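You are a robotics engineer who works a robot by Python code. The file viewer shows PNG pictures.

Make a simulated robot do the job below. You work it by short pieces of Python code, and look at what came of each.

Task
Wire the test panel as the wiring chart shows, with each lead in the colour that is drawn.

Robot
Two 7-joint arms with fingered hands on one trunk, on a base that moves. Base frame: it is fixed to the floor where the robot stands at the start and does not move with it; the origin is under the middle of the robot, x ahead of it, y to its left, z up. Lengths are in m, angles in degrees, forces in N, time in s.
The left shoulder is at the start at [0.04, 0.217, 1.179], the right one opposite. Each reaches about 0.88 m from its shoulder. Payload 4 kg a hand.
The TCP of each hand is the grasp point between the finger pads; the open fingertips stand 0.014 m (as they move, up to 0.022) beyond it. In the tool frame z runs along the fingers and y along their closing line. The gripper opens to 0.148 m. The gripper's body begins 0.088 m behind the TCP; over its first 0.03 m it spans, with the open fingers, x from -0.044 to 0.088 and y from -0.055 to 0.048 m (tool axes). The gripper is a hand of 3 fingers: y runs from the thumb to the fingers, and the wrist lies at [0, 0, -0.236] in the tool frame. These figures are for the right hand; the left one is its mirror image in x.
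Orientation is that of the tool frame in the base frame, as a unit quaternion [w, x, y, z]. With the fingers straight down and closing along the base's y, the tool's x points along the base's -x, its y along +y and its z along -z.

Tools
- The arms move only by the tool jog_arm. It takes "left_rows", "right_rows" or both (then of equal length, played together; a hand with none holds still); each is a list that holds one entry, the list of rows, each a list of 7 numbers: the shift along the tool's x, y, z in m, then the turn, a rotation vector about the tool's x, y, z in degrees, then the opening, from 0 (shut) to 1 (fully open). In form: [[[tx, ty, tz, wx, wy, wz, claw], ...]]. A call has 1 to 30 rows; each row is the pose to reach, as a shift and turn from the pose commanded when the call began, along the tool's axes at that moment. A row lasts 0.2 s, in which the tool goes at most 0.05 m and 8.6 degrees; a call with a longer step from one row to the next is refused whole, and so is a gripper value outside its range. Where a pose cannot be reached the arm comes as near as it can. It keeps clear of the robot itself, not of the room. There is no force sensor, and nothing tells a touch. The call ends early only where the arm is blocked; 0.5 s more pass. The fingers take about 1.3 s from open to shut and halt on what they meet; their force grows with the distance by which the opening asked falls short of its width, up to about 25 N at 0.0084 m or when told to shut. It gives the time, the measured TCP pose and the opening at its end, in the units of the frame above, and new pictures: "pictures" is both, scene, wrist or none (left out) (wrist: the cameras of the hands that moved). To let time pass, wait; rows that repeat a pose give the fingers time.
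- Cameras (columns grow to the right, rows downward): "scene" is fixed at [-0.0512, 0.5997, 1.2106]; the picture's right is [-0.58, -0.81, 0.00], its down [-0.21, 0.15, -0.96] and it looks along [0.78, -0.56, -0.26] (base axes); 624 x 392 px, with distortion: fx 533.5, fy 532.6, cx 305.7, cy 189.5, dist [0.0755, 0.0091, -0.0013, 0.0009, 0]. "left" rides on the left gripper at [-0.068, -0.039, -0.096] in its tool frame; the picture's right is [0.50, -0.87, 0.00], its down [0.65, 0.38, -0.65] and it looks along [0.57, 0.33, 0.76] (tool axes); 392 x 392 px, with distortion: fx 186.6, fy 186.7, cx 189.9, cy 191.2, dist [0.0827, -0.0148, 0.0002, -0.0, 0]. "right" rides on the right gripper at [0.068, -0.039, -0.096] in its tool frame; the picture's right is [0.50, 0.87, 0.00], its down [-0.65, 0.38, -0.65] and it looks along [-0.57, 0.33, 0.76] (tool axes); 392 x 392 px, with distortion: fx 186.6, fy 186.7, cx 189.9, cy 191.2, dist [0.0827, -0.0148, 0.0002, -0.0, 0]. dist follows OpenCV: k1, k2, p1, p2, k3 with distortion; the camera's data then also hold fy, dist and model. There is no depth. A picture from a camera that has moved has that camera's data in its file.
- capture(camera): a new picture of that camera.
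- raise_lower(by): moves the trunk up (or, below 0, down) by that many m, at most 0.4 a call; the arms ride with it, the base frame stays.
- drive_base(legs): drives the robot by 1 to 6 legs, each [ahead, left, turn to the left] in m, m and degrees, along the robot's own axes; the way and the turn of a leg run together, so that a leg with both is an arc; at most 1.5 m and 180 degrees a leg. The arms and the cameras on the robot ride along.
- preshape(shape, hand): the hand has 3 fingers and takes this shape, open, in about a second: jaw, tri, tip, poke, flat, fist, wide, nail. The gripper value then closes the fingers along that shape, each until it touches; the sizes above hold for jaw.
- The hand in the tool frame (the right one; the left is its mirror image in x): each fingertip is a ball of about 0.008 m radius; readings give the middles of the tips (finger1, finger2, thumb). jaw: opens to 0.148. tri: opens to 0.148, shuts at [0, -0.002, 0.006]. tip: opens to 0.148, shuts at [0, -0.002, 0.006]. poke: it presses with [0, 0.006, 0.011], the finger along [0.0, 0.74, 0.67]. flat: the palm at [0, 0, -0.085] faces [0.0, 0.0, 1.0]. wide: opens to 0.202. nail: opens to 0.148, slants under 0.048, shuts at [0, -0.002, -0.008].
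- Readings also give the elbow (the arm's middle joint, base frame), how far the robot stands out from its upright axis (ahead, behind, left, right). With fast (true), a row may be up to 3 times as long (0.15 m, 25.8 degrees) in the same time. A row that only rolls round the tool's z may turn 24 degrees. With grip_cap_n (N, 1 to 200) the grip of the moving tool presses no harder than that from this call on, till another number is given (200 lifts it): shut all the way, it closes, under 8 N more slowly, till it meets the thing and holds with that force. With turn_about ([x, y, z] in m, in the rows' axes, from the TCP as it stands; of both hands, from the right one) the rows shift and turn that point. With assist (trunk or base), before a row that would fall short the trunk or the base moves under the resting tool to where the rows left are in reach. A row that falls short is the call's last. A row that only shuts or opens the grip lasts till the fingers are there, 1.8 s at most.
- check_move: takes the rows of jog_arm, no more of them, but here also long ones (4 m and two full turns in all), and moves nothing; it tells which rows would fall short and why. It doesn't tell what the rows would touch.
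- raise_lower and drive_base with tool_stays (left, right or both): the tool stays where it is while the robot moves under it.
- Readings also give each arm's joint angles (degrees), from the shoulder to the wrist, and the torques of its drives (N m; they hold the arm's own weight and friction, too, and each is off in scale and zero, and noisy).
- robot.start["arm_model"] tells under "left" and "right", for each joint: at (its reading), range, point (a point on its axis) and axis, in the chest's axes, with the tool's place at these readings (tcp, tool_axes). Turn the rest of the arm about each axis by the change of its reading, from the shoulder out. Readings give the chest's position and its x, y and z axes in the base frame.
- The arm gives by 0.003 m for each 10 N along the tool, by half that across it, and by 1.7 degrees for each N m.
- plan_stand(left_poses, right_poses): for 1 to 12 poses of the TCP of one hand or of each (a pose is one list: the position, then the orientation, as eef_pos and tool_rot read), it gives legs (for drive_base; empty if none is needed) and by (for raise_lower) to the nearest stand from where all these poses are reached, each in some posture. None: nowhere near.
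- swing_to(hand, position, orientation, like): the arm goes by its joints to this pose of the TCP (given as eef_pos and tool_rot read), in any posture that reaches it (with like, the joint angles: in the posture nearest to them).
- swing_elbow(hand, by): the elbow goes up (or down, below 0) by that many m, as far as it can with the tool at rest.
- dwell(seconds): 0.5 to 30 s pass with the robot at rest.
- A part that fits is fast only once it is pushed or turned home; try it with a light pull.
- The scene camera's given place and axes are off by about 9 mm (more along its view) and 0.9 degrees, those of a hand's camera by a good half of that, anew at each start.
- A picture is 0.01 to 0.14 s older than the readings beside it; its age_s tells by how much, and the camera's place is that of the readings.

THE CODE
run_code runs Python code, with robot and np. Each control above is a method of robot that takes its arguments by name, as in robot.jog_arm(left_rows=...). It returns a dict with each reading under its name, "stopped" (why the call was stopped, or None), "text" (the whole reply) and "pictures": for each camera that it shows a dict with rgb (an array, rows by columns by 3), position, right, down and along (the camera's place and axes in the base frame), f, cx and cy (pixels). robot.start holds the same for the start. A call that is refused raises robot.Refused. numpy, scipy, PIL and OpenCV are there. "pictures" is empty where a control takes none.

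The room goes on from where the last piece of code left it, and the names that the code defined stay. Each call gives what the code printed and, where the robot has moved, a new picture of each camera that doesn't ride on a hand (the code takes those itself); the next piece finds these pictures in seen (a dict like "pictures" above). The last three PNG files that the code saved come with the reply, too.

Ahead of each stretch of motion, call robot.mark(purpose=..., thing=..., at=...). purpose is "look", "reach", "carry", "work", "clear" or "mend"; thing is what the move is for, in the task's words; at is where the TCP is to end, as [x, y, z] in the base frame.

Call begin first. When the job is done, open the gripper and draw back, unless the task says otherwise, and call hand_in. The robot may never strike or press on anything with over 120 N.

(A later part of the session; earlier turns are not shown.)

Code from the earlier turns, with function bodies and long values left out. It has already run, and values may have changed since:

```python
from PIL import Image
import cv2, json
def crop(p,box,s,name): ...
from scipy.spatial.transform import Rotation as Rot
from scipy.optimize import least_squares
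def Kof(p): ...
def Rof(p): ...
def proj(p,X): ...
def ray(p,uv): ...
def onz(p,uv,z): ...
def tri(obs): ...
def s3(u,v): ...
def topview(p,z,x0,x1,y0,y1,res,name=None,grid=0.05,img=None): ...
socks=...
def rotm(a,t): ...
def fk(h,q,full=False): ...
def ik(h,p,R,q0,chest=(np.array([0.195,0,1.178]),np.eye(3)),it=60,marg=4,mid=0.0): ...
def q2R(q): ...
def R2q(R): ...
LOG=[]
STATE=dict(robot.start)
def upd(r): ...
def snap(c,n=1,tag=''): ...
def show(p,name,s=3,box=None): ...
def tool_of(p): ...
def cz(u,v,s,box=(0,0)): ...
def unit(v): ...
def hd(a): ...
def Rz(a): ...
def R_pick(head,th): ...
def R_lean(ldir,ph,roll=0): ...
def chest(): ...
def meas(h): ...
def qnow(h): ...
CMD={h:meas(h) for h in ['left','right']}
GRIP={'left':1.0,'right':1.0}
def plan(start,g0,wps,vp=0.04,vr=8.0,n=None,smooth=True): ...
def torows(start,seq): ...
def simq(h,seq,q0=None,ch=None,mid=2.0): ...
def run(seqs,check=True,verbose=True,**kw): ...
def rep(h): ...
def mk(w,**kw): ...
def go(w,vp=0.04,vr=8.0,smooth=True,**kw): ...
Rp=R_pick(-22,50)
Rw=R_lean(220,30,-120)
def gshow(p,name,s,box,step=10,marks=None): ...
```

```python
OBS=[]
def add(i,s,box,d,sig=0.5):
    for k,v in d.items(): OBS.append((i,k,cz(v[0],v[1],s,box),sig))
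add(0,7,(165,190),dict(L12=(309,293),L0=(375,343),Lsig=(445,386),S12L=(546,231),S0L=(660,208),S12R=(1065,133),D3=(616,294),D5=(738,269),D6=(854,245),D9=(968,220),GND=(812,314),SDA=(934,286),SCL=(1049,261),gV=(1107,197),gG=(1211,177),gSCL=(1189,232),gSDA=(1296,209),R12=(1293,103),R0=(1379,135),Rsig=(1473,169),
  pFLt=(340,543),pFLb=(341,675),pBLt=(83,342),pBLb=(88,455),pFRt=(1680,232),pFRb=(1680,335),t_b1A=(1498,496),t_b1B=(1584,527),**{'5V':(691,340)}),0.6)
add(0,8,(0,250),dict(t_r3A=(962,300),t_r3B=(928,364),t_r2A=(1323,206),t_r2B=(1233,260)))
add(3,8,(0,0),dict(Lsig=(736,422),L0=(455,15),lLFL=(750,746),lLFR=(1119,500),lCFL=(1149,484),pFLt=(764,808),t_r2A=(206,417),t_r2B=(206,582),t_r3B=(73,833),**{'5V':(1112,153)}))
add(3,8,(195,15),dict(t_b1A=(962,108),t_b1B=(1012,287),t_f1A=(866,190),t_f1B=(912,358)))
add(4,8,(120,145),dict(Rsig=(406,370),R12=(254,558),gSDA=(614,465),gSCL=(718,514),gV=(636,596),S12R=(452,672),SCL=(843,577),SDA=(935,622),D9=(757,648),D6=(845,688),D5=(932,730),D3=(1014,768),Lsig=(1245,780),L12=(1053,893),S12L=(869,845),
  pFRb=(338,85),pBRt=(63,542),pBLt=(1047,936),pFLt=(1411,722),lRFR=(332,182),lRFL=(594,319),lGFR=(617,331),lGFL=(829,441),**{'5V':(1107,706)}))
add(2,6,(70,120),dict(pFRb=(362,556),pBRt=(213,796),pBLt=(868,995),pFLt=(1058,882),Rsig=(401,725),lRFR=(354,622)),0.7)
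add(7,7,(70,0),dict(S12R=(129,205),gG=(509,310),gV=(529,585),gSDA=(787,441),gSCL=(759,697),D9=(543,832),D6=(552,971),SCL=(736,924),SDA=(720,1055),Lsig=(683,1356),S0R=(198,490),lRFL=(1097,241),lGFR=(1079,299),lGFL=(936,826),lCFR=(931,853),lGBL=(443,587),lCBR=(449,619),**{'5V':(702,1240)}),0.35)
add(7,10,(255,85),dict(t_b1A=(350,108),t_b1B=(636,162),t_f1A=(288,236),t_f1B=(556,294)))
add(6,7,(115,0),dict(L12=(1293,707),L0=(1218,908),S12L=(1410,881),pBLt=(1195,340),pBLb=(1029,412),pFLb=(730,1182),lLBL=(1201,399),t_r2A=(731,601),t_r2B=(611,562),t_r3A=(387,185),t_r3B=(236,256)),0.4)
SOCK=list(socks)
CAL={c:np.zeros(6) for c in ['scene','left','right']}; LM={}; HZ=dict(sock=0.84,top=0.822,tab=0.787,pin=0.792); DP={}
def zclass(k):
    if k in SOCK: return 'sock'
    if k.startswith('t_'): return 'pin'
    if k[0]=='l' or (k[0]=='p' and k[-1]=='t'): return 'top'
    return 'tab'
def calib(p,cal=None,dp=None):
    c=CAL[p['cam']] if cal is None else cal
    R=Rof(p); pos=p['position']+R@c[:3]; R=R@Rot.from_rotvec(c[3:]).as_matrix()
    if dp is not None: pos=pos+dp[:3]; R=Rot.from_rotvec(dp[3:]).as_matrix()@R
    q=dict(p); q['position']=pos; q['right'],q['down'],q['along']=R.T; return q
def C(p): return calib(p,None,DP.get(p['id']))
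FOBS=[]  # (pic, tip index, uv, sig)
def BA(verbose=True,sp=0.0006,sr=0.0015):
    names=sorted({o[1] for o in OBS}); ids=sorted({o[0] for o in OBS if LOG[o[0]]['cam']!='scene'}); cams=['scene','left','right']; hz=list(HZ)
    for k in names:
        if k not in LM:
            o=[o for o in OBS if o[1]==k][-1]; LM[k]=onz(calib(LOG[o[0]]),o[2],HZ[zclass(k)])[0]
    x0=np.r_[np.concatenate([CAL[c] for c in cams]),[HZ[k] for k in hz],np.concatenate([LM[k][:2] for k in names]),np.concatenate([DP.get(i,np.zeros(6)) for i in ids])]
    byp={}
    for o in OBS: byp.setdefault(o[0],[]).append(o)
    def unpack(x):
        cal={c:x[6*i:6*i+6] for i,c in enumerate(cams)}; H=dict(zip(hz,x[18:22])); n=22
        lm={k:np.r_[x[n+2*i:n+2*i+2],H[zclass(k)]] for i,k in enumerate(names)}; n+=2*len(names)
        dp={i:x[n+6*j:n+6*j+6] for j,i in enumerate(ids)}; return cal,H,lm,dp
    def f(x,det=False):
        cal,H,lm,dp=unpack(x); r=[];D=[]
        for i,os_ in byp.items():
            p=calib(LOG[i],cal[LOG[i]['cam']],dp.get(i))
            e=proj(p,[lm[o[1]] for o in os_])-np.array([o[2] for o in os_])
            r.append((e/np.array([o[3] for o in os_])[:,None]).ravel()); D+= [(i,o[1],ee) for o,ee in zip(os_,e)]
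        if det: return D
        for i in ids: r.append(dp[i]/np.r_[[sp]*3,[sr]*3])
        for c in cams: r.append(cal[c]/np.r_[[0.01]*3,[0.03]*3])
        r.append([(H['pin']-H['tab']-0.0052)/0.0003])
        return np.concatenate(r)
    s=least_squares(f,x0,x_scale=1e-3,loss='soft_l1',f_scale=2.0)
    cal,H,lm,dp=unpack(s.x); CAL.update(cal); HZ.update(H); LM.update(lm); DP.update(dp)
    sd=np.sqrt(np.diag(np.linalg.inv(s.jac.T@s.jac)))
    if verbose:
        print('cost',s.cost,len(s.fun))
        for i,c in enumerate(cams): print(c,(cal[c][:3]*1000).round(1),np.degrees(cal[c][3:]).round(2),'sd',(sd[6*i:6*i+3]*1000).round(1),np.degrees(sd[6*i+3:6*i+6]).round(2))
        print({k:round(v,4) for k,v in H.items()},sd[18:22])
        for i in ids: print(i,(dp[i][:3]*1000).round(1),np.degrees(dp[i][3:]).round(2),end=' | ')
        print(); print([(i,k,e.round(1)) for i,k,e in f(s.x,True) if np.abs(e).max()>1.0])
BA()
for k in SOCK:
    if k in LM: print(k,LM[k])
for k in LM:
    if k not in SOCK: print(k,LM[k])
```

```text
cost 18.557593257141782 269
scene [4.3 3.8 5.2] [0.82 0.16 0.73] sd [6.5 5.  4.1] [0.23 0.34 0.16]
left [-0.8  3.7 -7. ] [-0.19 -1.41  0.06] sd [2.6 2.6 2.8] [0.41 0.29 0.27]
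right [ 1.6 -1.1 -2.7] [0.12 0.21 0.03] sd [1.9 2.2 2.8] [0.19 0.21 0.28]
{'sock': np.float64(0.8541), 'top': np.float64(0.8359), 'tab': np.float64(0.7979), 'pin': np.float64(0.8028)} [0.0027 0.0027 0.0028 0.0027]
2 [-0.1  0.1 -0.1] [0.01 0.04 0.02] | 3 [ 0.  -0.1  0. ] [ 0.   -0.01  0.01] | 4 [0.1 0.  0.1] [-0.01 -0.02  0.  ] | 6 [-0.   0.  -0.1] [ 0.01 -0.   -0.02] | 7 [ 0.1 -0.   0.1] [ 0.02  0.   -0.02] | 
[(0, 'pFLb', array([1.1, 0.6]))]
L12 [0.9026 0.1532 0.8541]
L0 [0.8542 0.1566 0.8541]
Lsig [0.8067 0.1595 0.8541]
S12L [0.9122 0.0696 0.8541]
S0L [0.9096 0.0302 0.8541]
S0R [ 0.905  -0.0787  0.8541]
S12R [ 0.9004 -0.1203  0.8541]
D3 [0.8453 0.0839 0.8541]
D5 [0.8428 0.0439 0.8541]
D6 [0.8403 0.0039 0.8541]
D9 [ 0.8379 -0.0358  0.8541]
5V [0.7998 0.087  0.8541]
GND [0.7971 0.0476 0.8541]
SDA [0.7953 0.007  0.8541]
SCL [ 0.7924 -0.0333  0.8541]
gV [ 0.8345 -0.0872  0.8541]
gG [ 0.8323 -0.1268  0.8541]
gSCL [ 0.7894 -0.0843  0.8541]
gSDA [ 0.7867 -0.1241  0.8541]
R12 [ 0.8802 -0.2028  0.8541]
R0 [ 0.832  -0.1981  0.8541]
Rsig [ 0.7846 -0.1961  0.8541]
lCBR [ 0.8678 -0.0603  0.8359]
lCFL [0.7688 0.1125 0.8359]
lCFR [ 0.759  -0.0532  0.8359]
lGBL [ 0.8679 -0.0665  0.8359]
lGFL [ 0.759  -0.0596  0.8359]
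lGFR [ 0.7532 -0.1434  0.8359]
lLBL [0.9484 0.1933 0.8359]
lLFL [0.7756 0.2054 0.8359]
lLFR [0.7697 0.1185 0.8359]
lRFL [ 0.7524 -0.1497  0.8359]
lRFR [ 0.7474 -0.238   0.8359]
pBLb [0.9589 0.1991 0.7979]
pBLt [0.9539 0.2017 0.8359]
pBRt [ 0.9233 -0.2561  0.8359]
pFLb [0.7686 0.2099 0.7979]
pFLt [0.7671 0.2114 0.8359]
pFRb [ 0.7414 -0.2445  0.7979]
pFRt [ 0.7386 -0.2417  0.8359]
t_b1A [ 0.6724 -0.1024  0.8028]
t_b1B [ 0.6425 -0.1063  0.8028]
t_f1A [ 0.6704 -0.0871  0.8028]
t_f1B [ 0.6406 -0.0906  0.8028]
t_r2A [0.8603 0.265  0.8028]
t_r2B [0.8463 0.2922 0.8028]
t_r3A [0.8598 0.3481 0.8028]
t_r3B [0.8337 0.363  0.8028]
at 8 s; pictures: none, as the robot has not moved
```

```python
MT={'left':np.array([-0.068,-0.039,-0.0963]),'right':np.array([0.068,-0.039,-0.0963])}
MR={'left':np.array([[0.5,-0.866,0],[0.6551,0.3782,-0.6541],[0.5665,0.3270,0.7564]]).T,'right':np.array([[0.5,0.866,0],[-0.6551,0.3782,-0.6541],[-0.5665,0.3270,0.7564]]).T}
for h in MR:
    u,s_,vt=np.linalg.svd(MR[h]); MR[h]=u@vt
def toolcam(p):
    """calibrated camera expressed in the tool frame"""
    q=dict(p); h=p['cam']; q['position']=MT[h]; q['right'],q['down'],q['along']=MR[h].T; return calib(q)
def tool_from_cam(p):
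    h=p['cam']; R=Rof(p)@MR[h].T; t=p['position']-R@MT[h]; dp=DP.get(p['id'])
    if dp is not None:
        dR=Rot.from_rotvec(dp[3:]).as_matrix(); t=p['position']+dp[:3]-dR@R@MT[h]; R=dR@R
    return t,R
def circ(p,c,r,n=40):
    d=unit(np.array(c)-p['position']); a=unit(np.cross(d,[0.3,0.5,0.8])); b=np.cross(d,a); t=np.linspace(0,2*np.pi,n)
    return proj(p,c+r*(np.outer(np.cos(t),a)+np.outer(np.sin(t),b)))
def poly(im,uv,s,box,col=(255,255,0)):
    xy=((np.array(uv)-box[:2]+.5)*s*16).astype(np.int32); cv2.polylines(im,[xy],False,col,1,cv2.LINE_AA,4)
def tipshow(p,s=5,box=(20,70,372,260)):
    im=gshow(p,None,s,box); tc=toolcam(p)
    for t in p['state'][p['cam']+'_fingertips']: poly(im,circ(tc,np.array(t),0.008),s,np.array(box))
    return im
Image.fromarray(np.vstack([tipshow(LOG[3],4),tipshow(LOG[6],4)])).save('a.png')
Image.fromarray(np.vstack([tipshow(LOG[4],4),tipshow(LOG[7],4)])).save('b.png')
for i in [1,2,3,4,6,7]:
    t,R=tool_from_cam(LOG[i]); t2,R2=tool_of(LOG[i]); print(i,((t-t2)*1000).round(1),np.degrees(Rot.from_matrix(R@R2.T).as_rotvec()).round(2))
print((tool_from_cam(LOG[6])[0]-CMD['left'][0])*1000,(tool_from_cam(LOG[7])[0]-CMD['right'][0])*1000)
```

```text
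1 [-1.1 -0.8  0.3] [-0.14  0.02  0.01]
2 [-1.1  0.2  0.7] [-0.06  0.01  0.18]
3 [ 0.2 -0.4 -0.8] [-0.04 -0.1   0.03]
4 [-0.7 -1.4  0.9] [-0.07  0.03  0.11]
6 [-1.3  1.4  1.5] [-0.01  0.13  0.02]
7 [0.2 0.9 0.3] [-0.16 -0.04 -0.1 ]
[-0.9564  2.0451  1.4411] [-1.8452  1.3272  2.2288]
at 8 s; pictures: a.png, b.png
```

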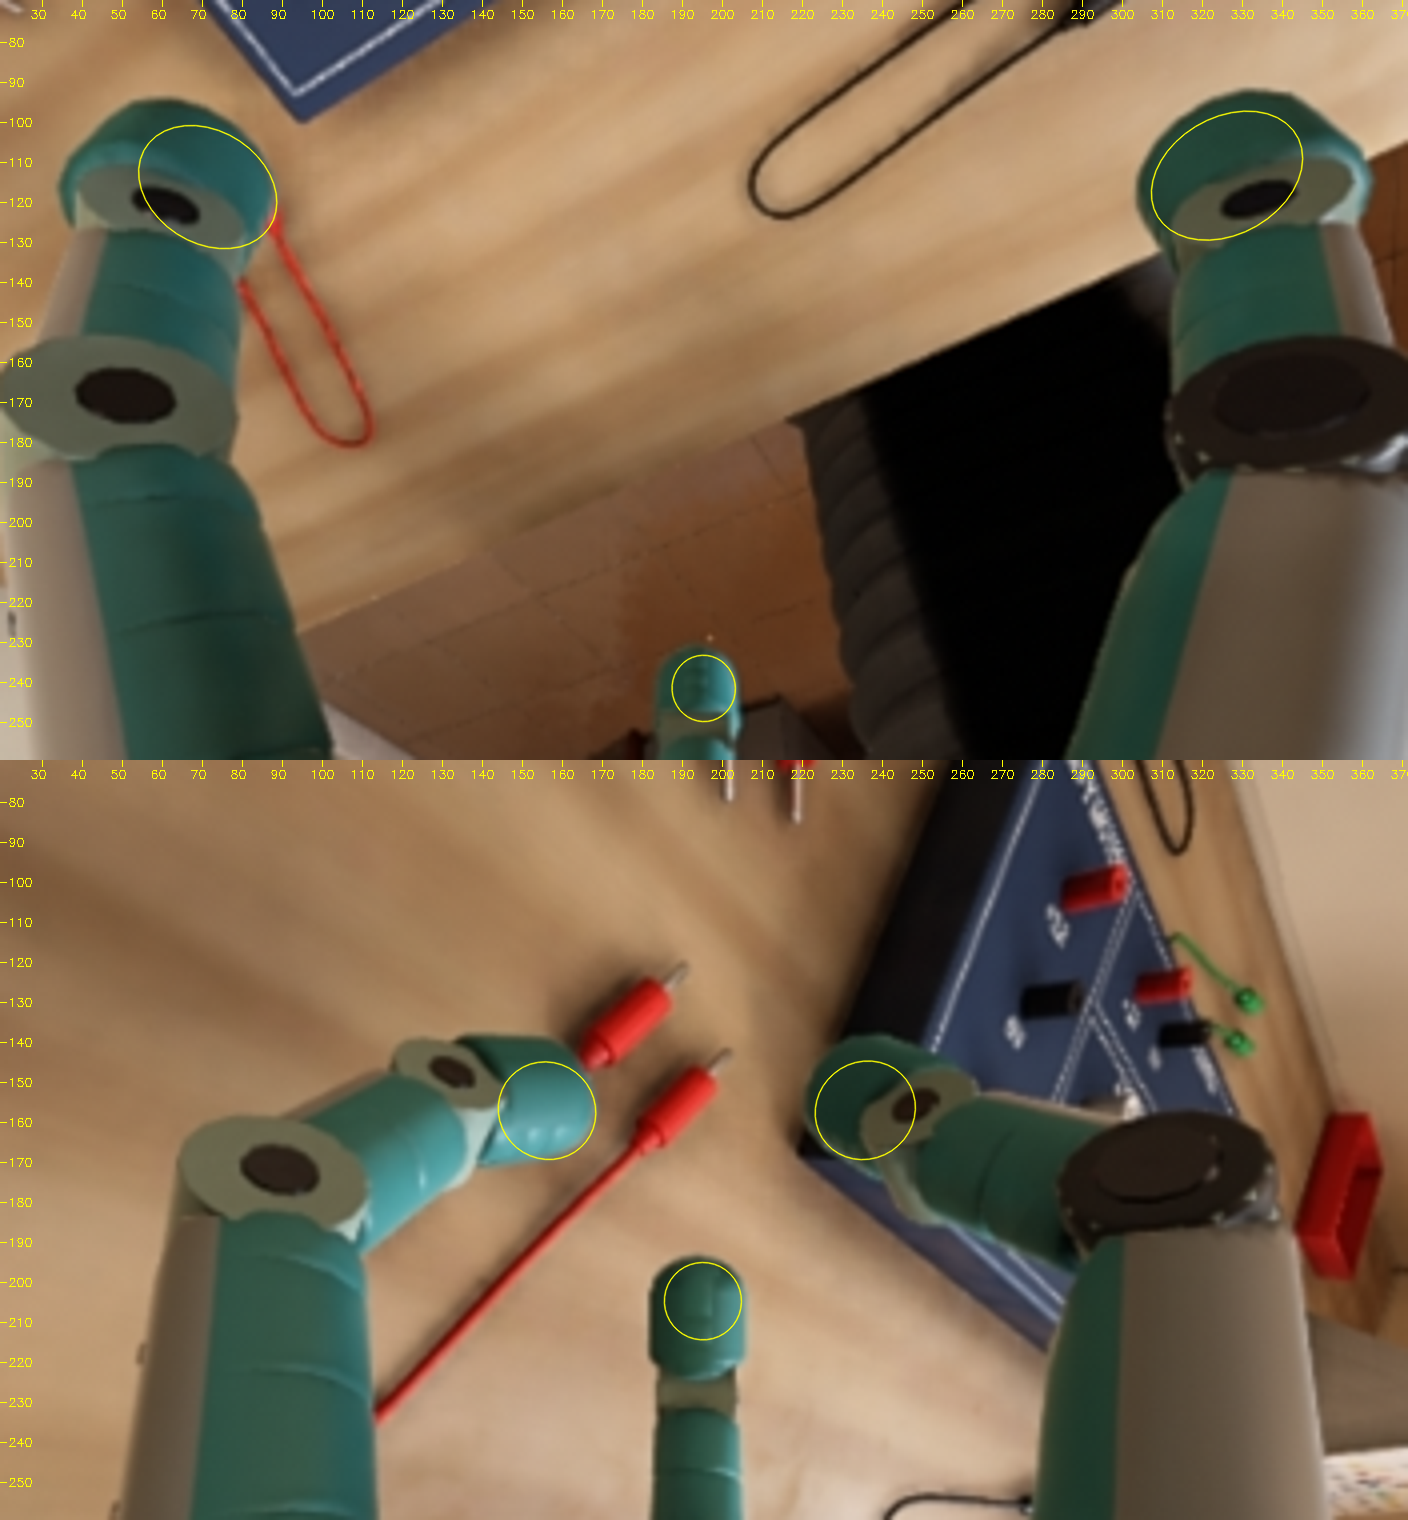

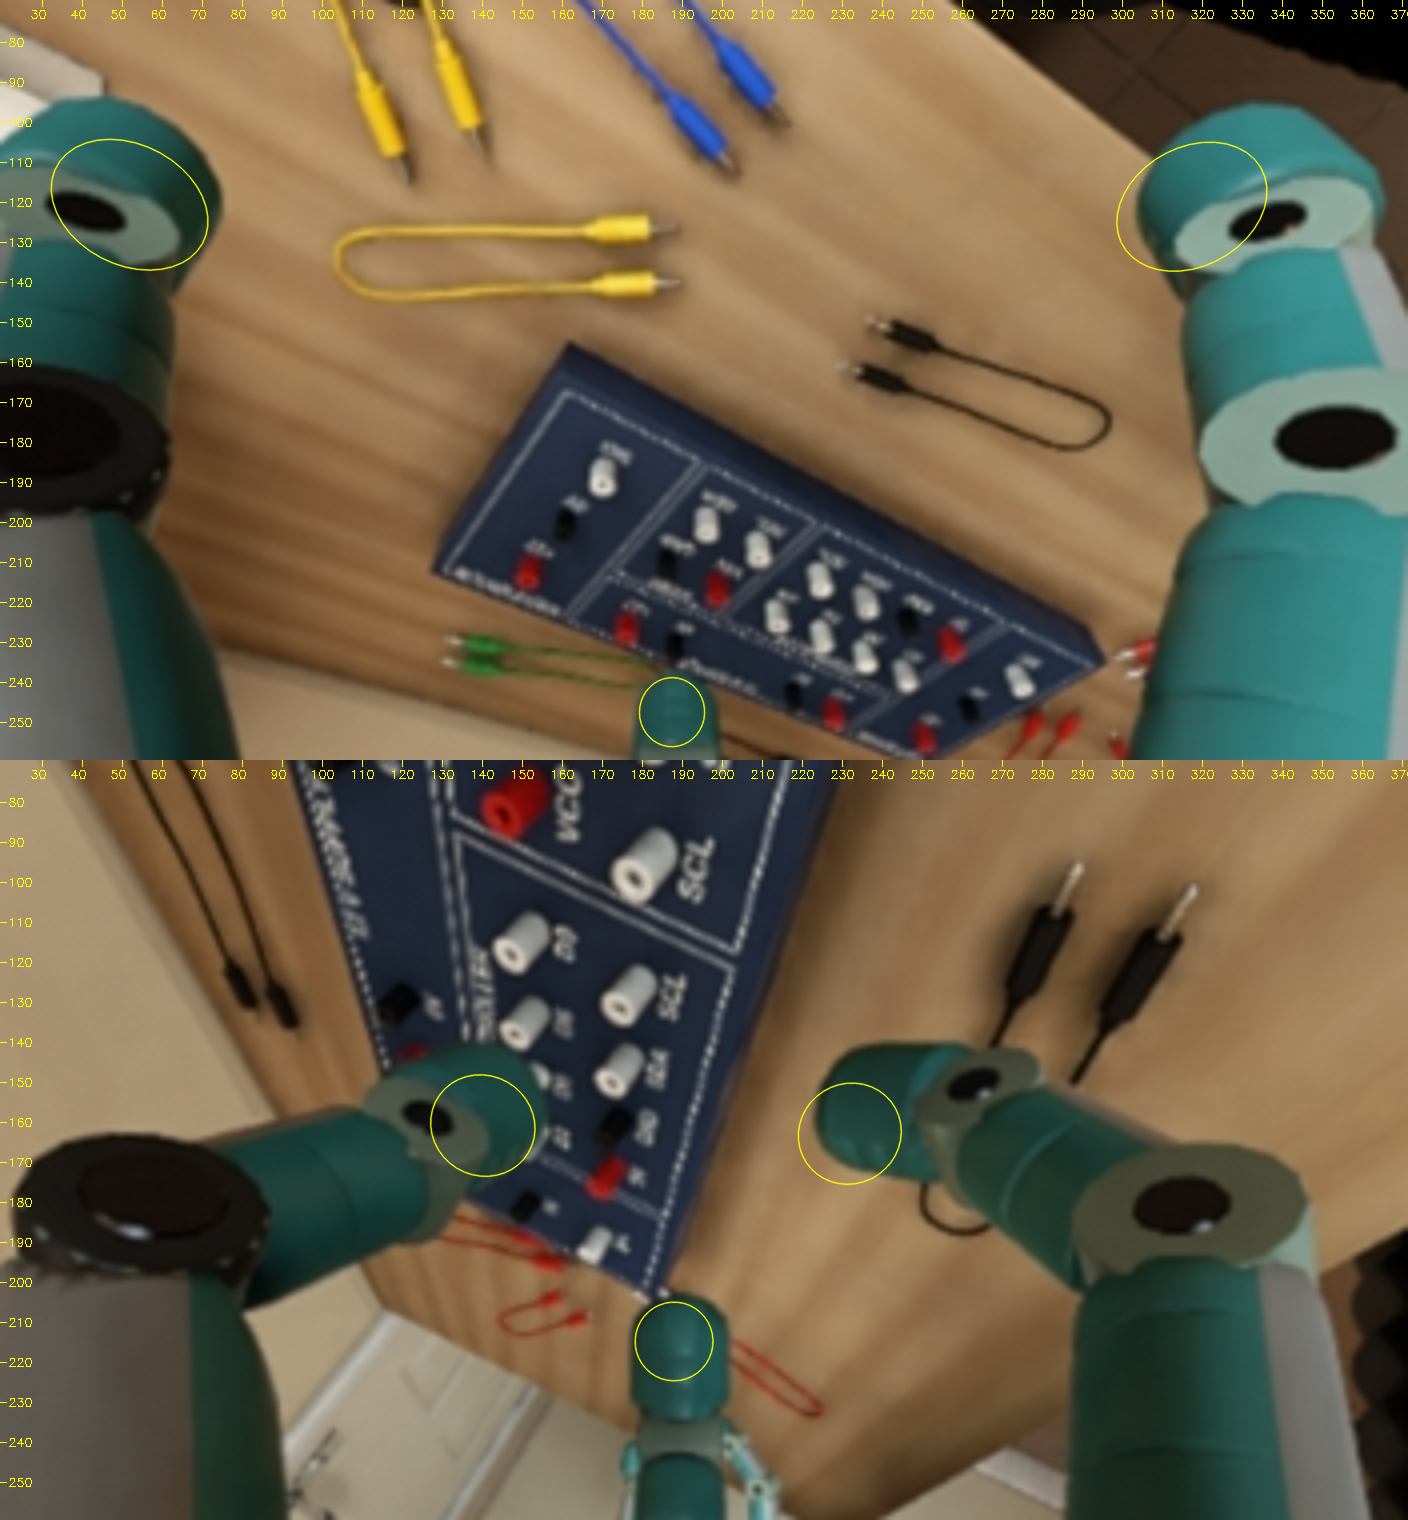

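```python
bx=(20,70)
HF=[('left',0,'f',cz(166,205,4,bx)),('left',0,'t',cz(1258,199,4,bx)),('right',0,'f',cz(1268,221,4,bx)),('right',0,'t',cz(86,212,4,bx)),
    ('left',1,'f',cz(126,395,4,bx)),('left',1,'t',cz(1292,393,4,bx)),('right',1,'f',cz(1335,438,4,bx)),('right',1,'t',cz(85,530,3))]
F2=[('left',(0.082,0.006),194.0),('left',(0.030,0.006),193.7),('right',(0.082,0.006),188.4),('right',(0.034,0.006),189.1),('left',(0.055,-0.05),194.3),('right',(0.055,-0.05),189.2)]
HP=np.array([0.078,0.0095,-0.012,0.066,0.0105,-0.042])
def tcam(h,c):
    q=dict(LOG[3 if h=='left' else 4]); q['position']=MT[h]; q['right'],q['down'],q['along']=MR[h].T; return calib(q,c)
def hand_res(cal,hp):
    r=[]; tc={h:tcam(h,cal[h]) for h in ['left','right']}
    for h,j,d,uv in HF:
        a,w,z=hp[3*j:3*j+3]
        X=a*np.array([0.866,0.5,0])+w*np.array([0.5,-0.866,0]) if d=='f' else a*np.array([0,-1,0.])+w*np.array([1.,0,0])
        X=X+[0,0,z]
        if h=='left': X[0]*=-1
        r+=list((proj(tc[h],X)[0]-uv)/(1.0 if j==0 else 1.5))
    for h,(a,z),u in F2:
        X=np.array([-0.866*a*(1 if h=='right' else -1),0.5*a,z]); r.append((proj(tc[h],X)[0,0]-u)/0.5)
    r+=[(hp[1]-0.0095)/0.001,(hp[4]-0.0105)/0.0015]
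    return np.array(r)
def BA(verbose=True,sp=0.0007,sr=0.0015,ids_use=None):
    global HP
    OB=[o for o in OBS if ids_use is None or o[0] in ids_use]
    names=sorted({o[1] for o in OB}); ids=sorted({o[0] for o in OB if LOG[o[0]]['cam']!='scene'}); cams=['scene','left','right']; hz=list(HZ)
    for k in names:
        if k not in LM:
            o=[o for o in OB if o[1]==k][-1]; LM[k]=onz(calib(LOG[o[0]]),o[2],HZ[zclass(k)])[0]
    x0=np.r_[np.concatenate([CAL[c] for c in cams]),[HZ[k] for k in hz],np.concatenate([LM[k][:2] for k in names]),np.concatenate([DP.get(i,np.zeros(6)) for i in ids]),HP]
    byp={}
    for o in OB: byp.setdefault(o[0],[]).append(o)
    def unpack(x):
        cal={c:x[6*i:6*i+6] for i,c in enumerate(cams)}; H=dict(zip(hz,x[18:22])); n=22
        lm={k:np.r_[x[n+2*i:n+2*i+2],H[zclass(k)]] for i,k in enumerate(names)}; n+=2*len(names)
        dp={i:x[n+6*j:n+6*j+6] for j,i in enumerate(ids)}; return cal,H,lm,dp
    def f(x,det=False):
        cal,H,lm,dp=unpack(x); r=[];D=[]
        for i,os_ in byp.items():
            p=calib(LOG[i],cal[LOG[i]['cam']],dp.get(i))
            e=proj(p,[lm[o[1]] for o in os_])-np.array([o[2] for o in os_])
            r.append((e/np.array([o[3] for o in os_])[:,None]).ravel()); D+= [(i,o[1],ee) for o,ee in zip(os_,e)]
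        if det: return D
        for i in ids: r.append(dp[i]/np.r_[[sp]*3,[sr]*3])
        for c in cams: r.append(cal[c]/np.r_[[0.01]*3,[0.03]*3])
        r.append([(H['pin']-H['tab']-0.0052)/0.0003]); r.append(hand_res(cal,x[-6:]))
        r.append([(H[k]-v)/s for k,(v,s) in ZPRI.items()])
        return np.concatenate(r)
    s=least_squares(f,x0,x_scale=1e-3,loss='soft_l1',f_scale=2.0)
    cal,H,lm,dp=unpack(s.x); CAL.update(cal); HZ.update(H); LM.update(lm); DP.update(dp); HP=s.x[-6:]
    sd=np.sqrt(np.diag(np.linalg.inv(s.jac.T@s.jac)))
    if verbose:
        print('cost',s.cost,len(s.fun),'HP',HP,hand_res(cal,HP).round(1))
        for i,c in enumerate(cams): print(c,(cal[c][:3]*1000).round(1),np.degrees(cal[c][3:]).round(2),'sd',(sd[6*i:6*i+3]*1000).round(1),np.degrees(sd[6*i+3:6*i+6]).round(2))
        print({k:round(float(v),4) for k,v in H.items()},sd[18:22])
        for i in ids: print(i,(dp[i][:3]*1000).round(1),np.degrees(dp[i][3:]).round(2),end=' | ')
        print(); print([(i,k,e.round(1)) for i,k,e in f(s.x,True) if np.abs(e).max()>1.0])
ZPRI={}
BA()
p=C(LOG[6])
for nm,pts in {'A':[(536,846),(487,893),(383,998)],'B':[(612,997),(569,1045),(478,1142)]}.items():
    w=onz(p,[cz(*u,7,(115,0)) for u in pts],HZ['pin']); print(nm,w,np.degrees(np.arctan2(*(w[0]-w[2])[1::-1])),np.linalg.norm(w[0]-w[2]))
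print(onz(C(LOG[0]),[cz(1335,340,8,(0,250)),cz(1326,405,8,(0,250)),cz(1482,335,8,(0,250)),cz(1473,395,8,(0,250))],HZ['pin']))
Image.fromarray(np.vstack([tipshow(LOG[6],4),tipshow(LOG[7],4)])).save('b.png')
```

```text
cost 22.785864981365304 293 HP [ 0.0778  0.0095 -0.0178  0.0659  0.0107 -0.0493] [-0.3 -0.  -0.2 -0.1  0.3 -0.1  0.4  0.2  0.4 -0.2  0.6  0.3 -0.9 -0.5 -0.7  0.5 -0.   0.9  1.   0.1 -0.8 -0.3 -0.   0.1]
scene [8.8 0.7 5. ] [ 0.8  -0.11  0.63] sd [5.4 4.4 3.7] [0.23 0.28 0.13]
left [ 0.1  4.3 -9.9] [-0.42 -1.27 -0.23] sd [0.5 1.4 1.7] [0.26 0.17 0.12]
right [-1.   1.  -3.2] [ 0.07  0.49 -0.2 ] sd [0.4 1.5 1.6] [0.14 0.16 0.13]
{'sock': 0.857, 'top': 0.8387, 'tab': 0.8009, 'pin': 0.8058} [0.0014 0.0015 0.0014 0.0014]
2 [-0.1 -0.1 -0.1] [-0.01  0.02 -0.  ] | 3 [-0.   0.2 -0. ] [ 0.02 -0.01  0.03] | 4 [0.1 0.3 0.1] [ 0.01 -0.02  0.02] | 6 [ 0.1 -0.1 -0.1] [ 0.01 -0.01 -0.01] | 7 [ 0.  -0.3  0.1] [ 0.02  0.01 -0.04] | 
[(0, 'pFLb', array([1.2, 0.5]))]
A [[0.7953 0.2879 0.8058]
 [0.7829 0.2938 0.8058]
 [0.7574 0.3053 0.8058]] -24.65999392005999 0.04174352252408216
B [[0.7819 0.2608 0.8058]
 [0.7693 0.2665 0.8058]
 [0.745  0.2781 0.8058]] -25.07439060324805 0.040757364565889444
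[[0.7881 0.2908 0.8058]
 [0.7591 0.3041 0.8058]
 [0.7709 0.2646 0.8058]
 [0.7446 0.2778 0.8058]]
at 8 s; pictures: b.png
```

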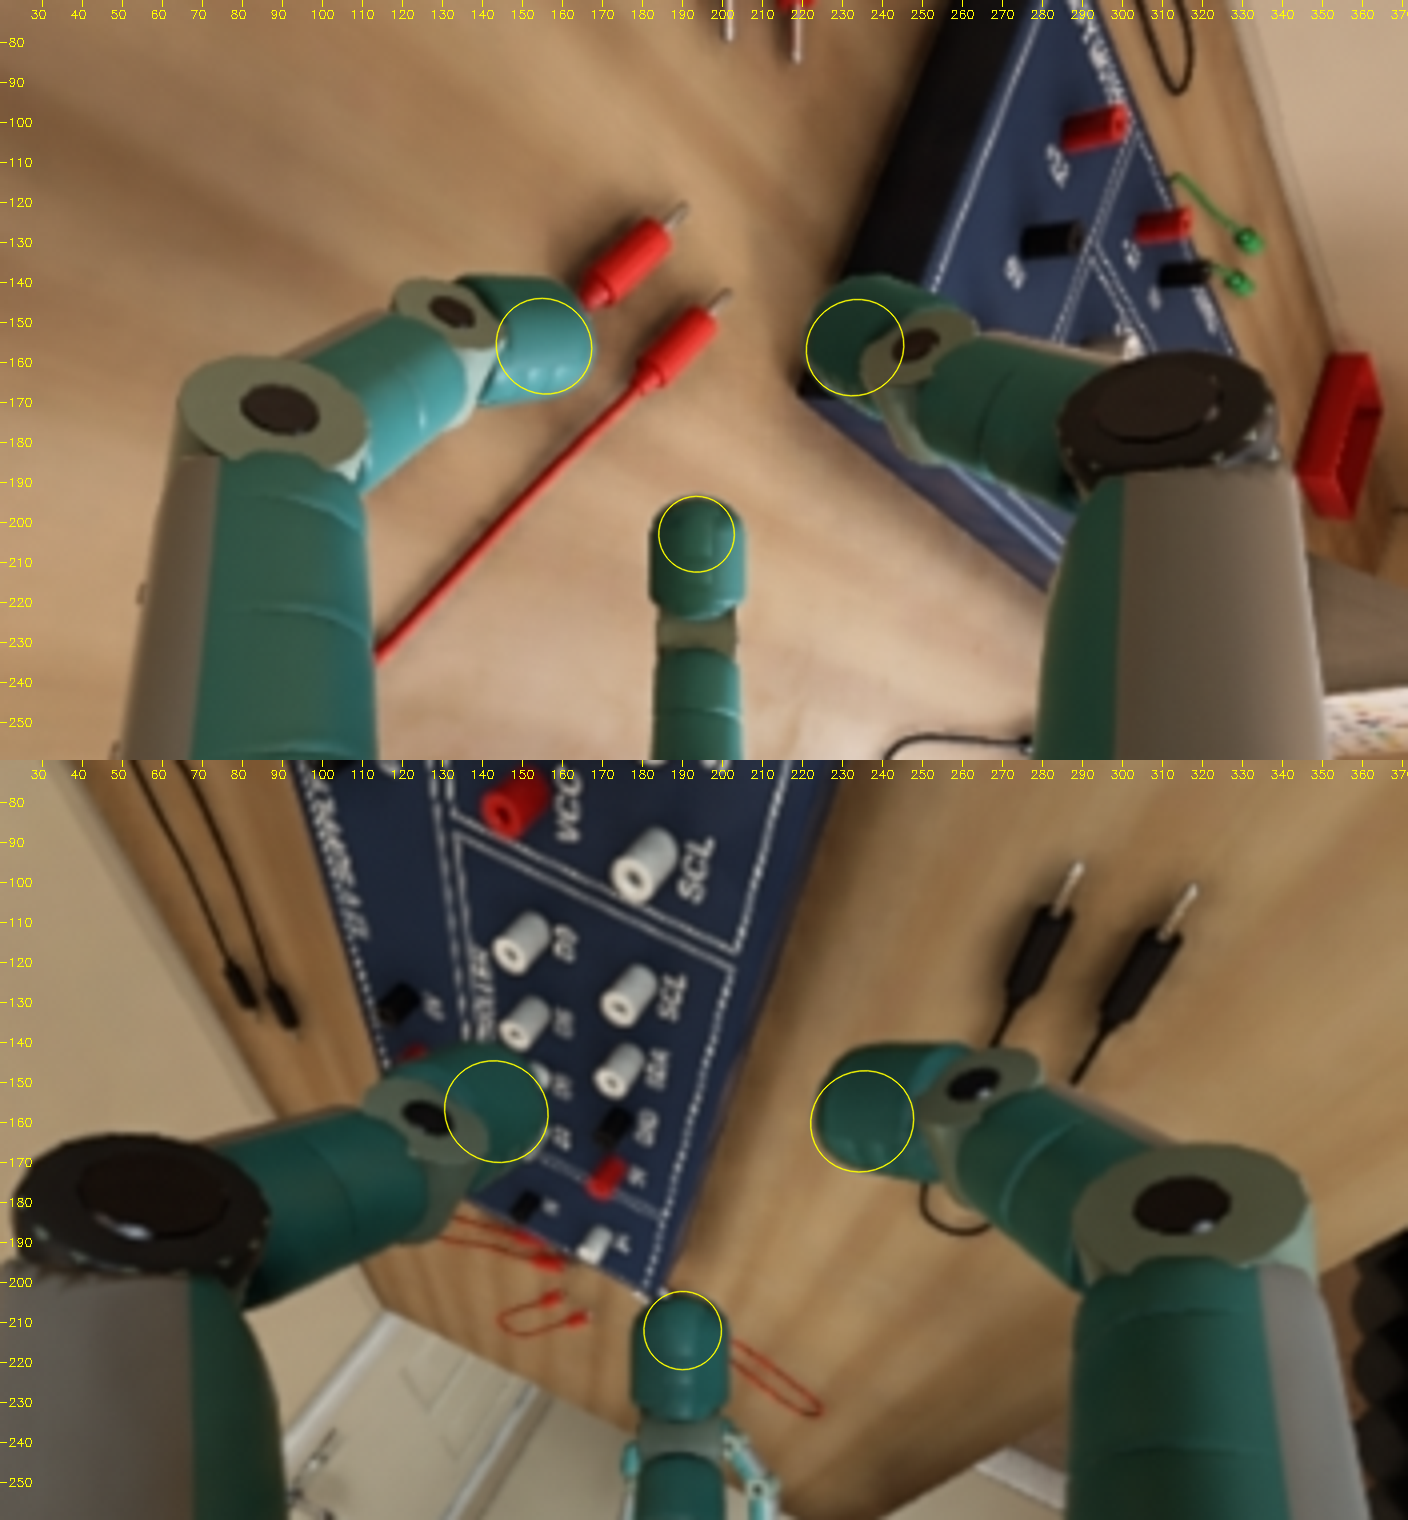

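```python
def hinge(p,uv,d,w):
    tc=toolcam(p); sg=1 if p['cam']=='right' else -1
    u=np.array([0.866*sg,0.5,0]) if d=='f' else np.array([0,-1,0.]); n=np.array([0.5*sg,-0.866,0]) if d=='f' else np.array([sg*1.,0,0])
    r=ray(tc,uv)[0]; t=(w-tc['position']@n)/(r@n); X=tc['position']+t*r; return np.array([X@u,X[2]])
b=(20,70)
print('L f',hinge(LOG[6],cz(453,313,4,b),'f',.0095),hinge(LOG[6],cz(280,409,4,b),'f',.0107))
print('L t',hinge(LOG[6],cz(916,344,4,b),'t',.0095),hinge(LOG[6],cz(1154,413,4,b),'t',.0107))
print('R f',hinge(LOG[7],cz(973,1083-760,4,b),'f',.0095),hinge(LOG[7],cz(1182,1205-760,4,b),'f',.0107))
print('R t',hinge(LOG[7],cz(427,1117-760,4,b),'t',.0095),hinge(LOG[7],cz(153,1194-760,4,b),'t',.0107))
for h in ['left']:
    print(robot.check_move(left_rows=[[[0,0,0,0,0,0,0.07]]])['text'])
```

```text
L f [ 0.0451 -0.0123] [ 0.0553 -0.044 ]
L t [ 0.0396 -0.0159] [ 0.0567 -0.0454]
R f [ 0.0486 -0.0125] [ 0.0575 -0.0451]
R t [ 0.0426 -0.0163] [ 0.0593 -0.0454]
every row is in reach
left fingertips at the last pose, as now bent (base frame): [[0.721, 0.347, 0.87], [0.701, 0.299, 0.87], [0.738, 0.312, 0.905]]
at 8 s; pictures: scene
```

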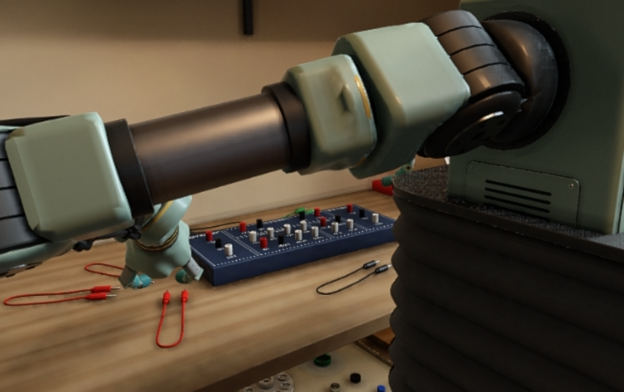

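```python
def pick_pose(Pp,head,th,r,hc=0.009):
    R=R_pick(head,th); M=np.array([Pp[0],Pp[1],HZ['tab']+hc]); return M-R@np.array([0,0.5*r,0.0058]),R
def g_of(r): return (2*r-0.016)/0.148
Pp=np.array([0.7651,0.3018]); head=-24.7
off={h:np.zeros(3) for h in CMD}
pg,Rg=pick_pose(Pp,head,48,0.020)
robot.mark(purpose='reach',thing='red lead',at=list(pg+[0,0,0.025]))
upd(robot.preshape(shape='jaw',hand='left')); GRIP['left']=1.0
go({'left':[(pg+[0,0,0.025],Rg,g_of(0.020))]},vp=0.02)
p=snap('left',4,'hover1'); show(p,'left.png'); 
show(snap('scene',4,'hover1'),'scene.png',6,(60,170,260,360))
print(tool_from_cam(p)[0]-CMD['left'][0])
```

```text
left t 11.3 pos [0.7683 0.3017 0.8468] err mm [1.  0.9 0.6] deg [0.2 0.  0.1] gap 0.0349 
   q [52.2, 67.6, -75.4, 112.0, -149.6, 38.9, 28.4] tips [[-0.0202, 0.0115, 0.0056], [0.0198, 0.0114, 0.0064], [0.0004, -0.0281, 0.0059]]
[0.0001 0.002  0.0005]
at 11 s; pictures: scene, left.png, scene.png
```

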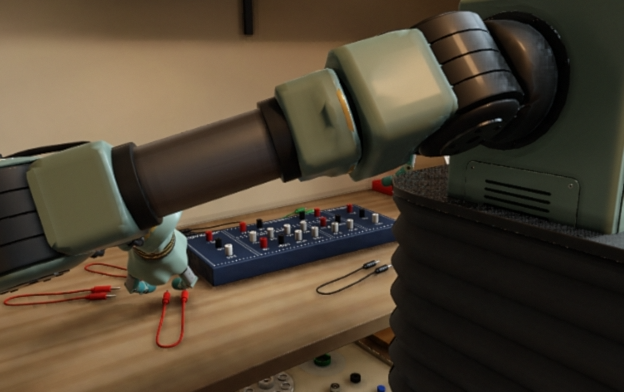

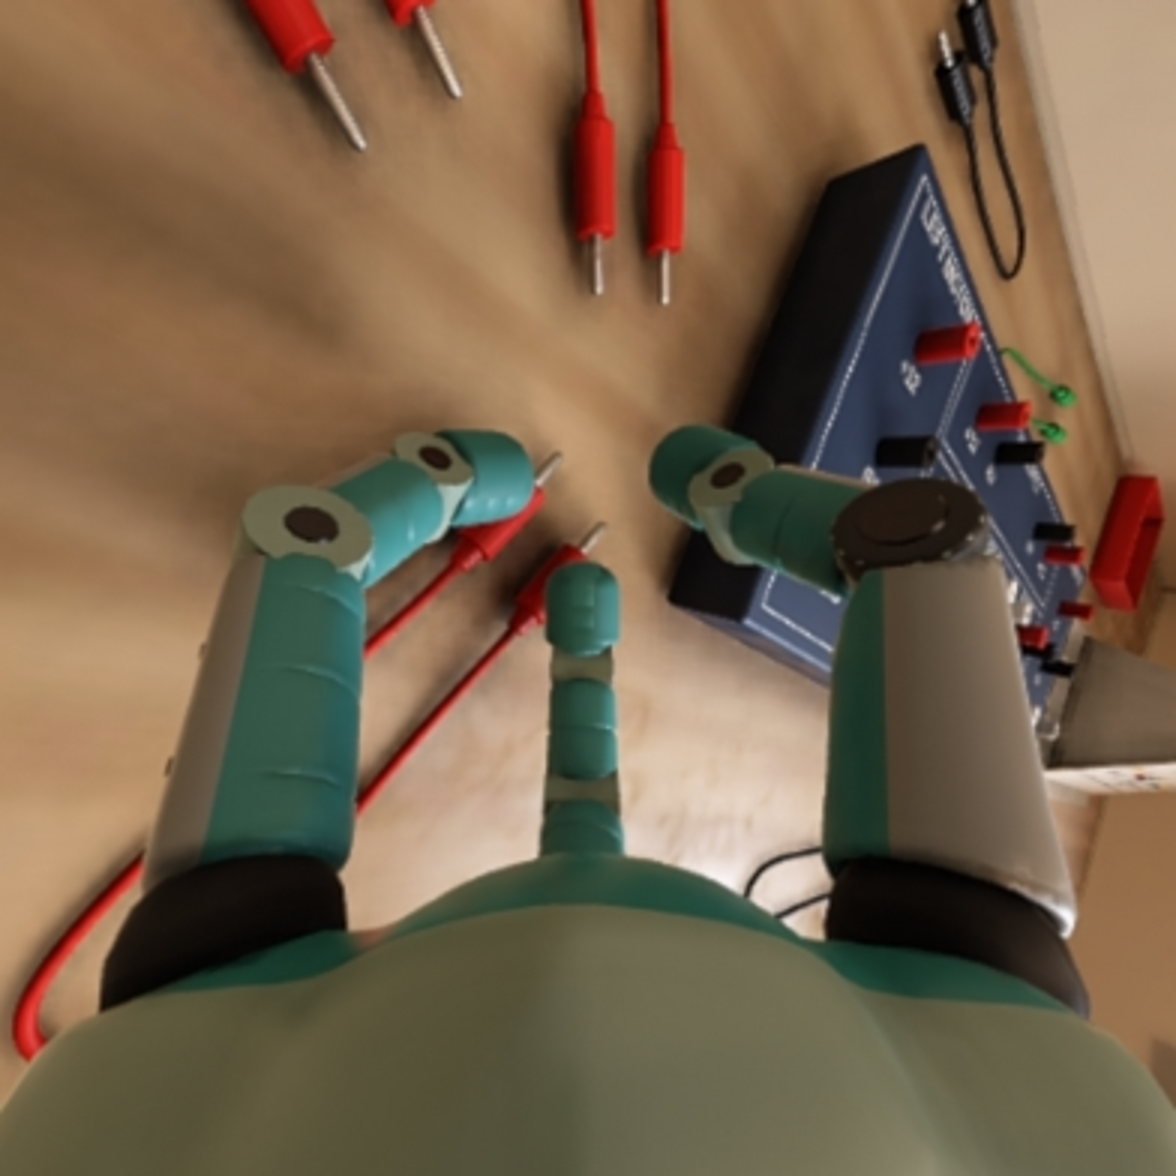

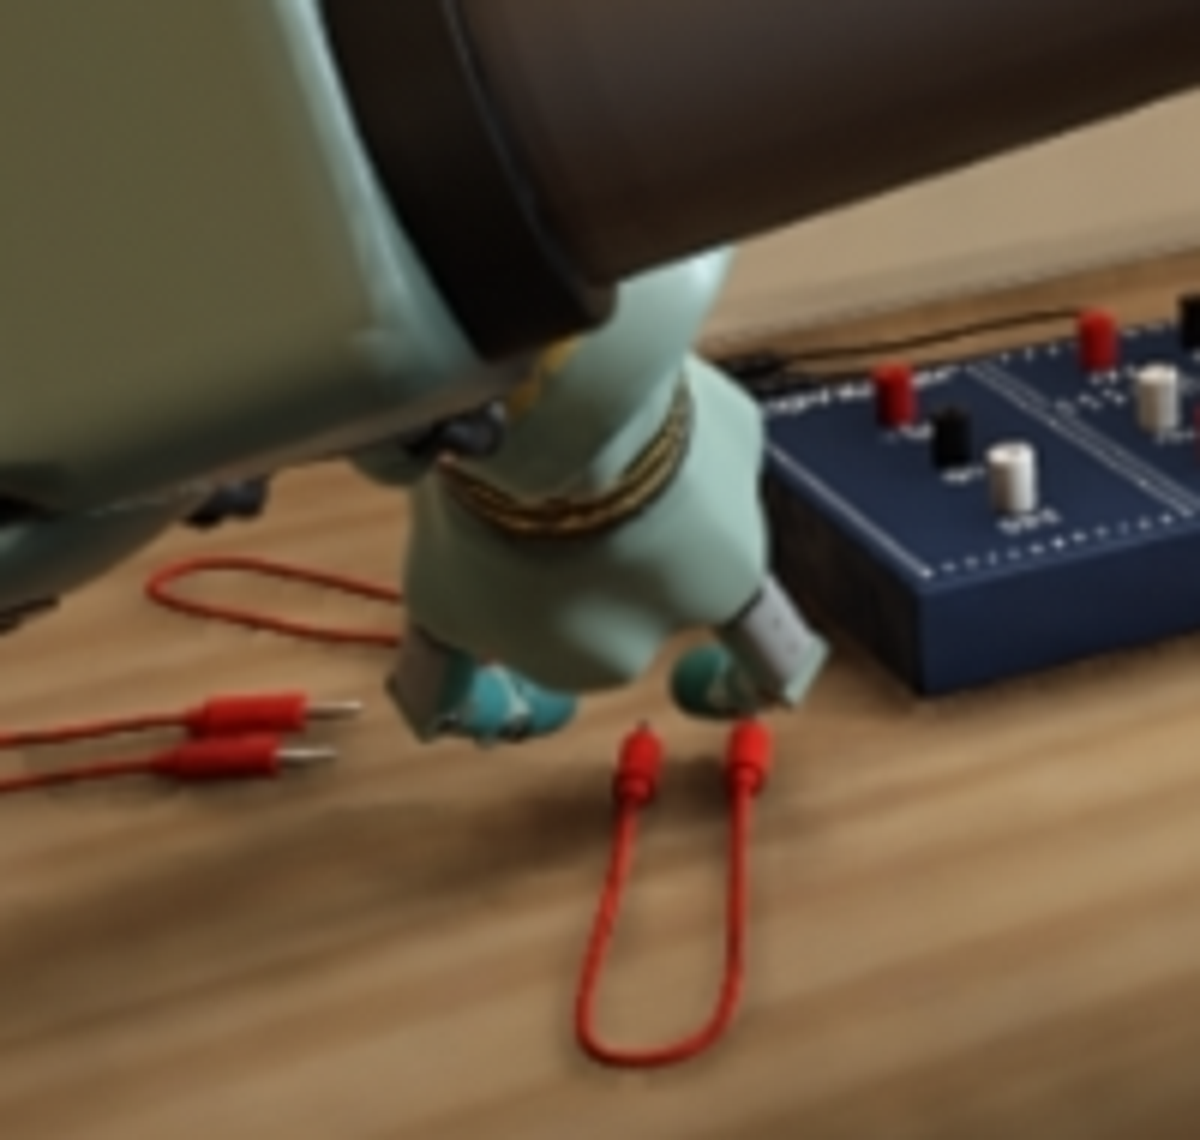

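```python
p=LOG[9]
r=robot.capture(camera='left'); print(list(r.keys()))
gshow(p,'a.png',9,(110,125,270,235))
gshow(p,'b.png',6,(85,0,380,230))
Image.fromarray(tipshow(p,4)).save('c.png')
print(hinge(p,cz(435,458,3),'f',.0095),hinge(p,cz(310,523,3),'f',.0107),hinge(p,cz(727,475,3),'t',.0095))
```

```text
['stopped', 'text', 'taken', 'pictures']
[ 0.0385 -0.0112] [ 0.0508 -0.0423] [ 0.036  -0.0153]
at 11 s; pictures: a.png, b.png, c.png
```

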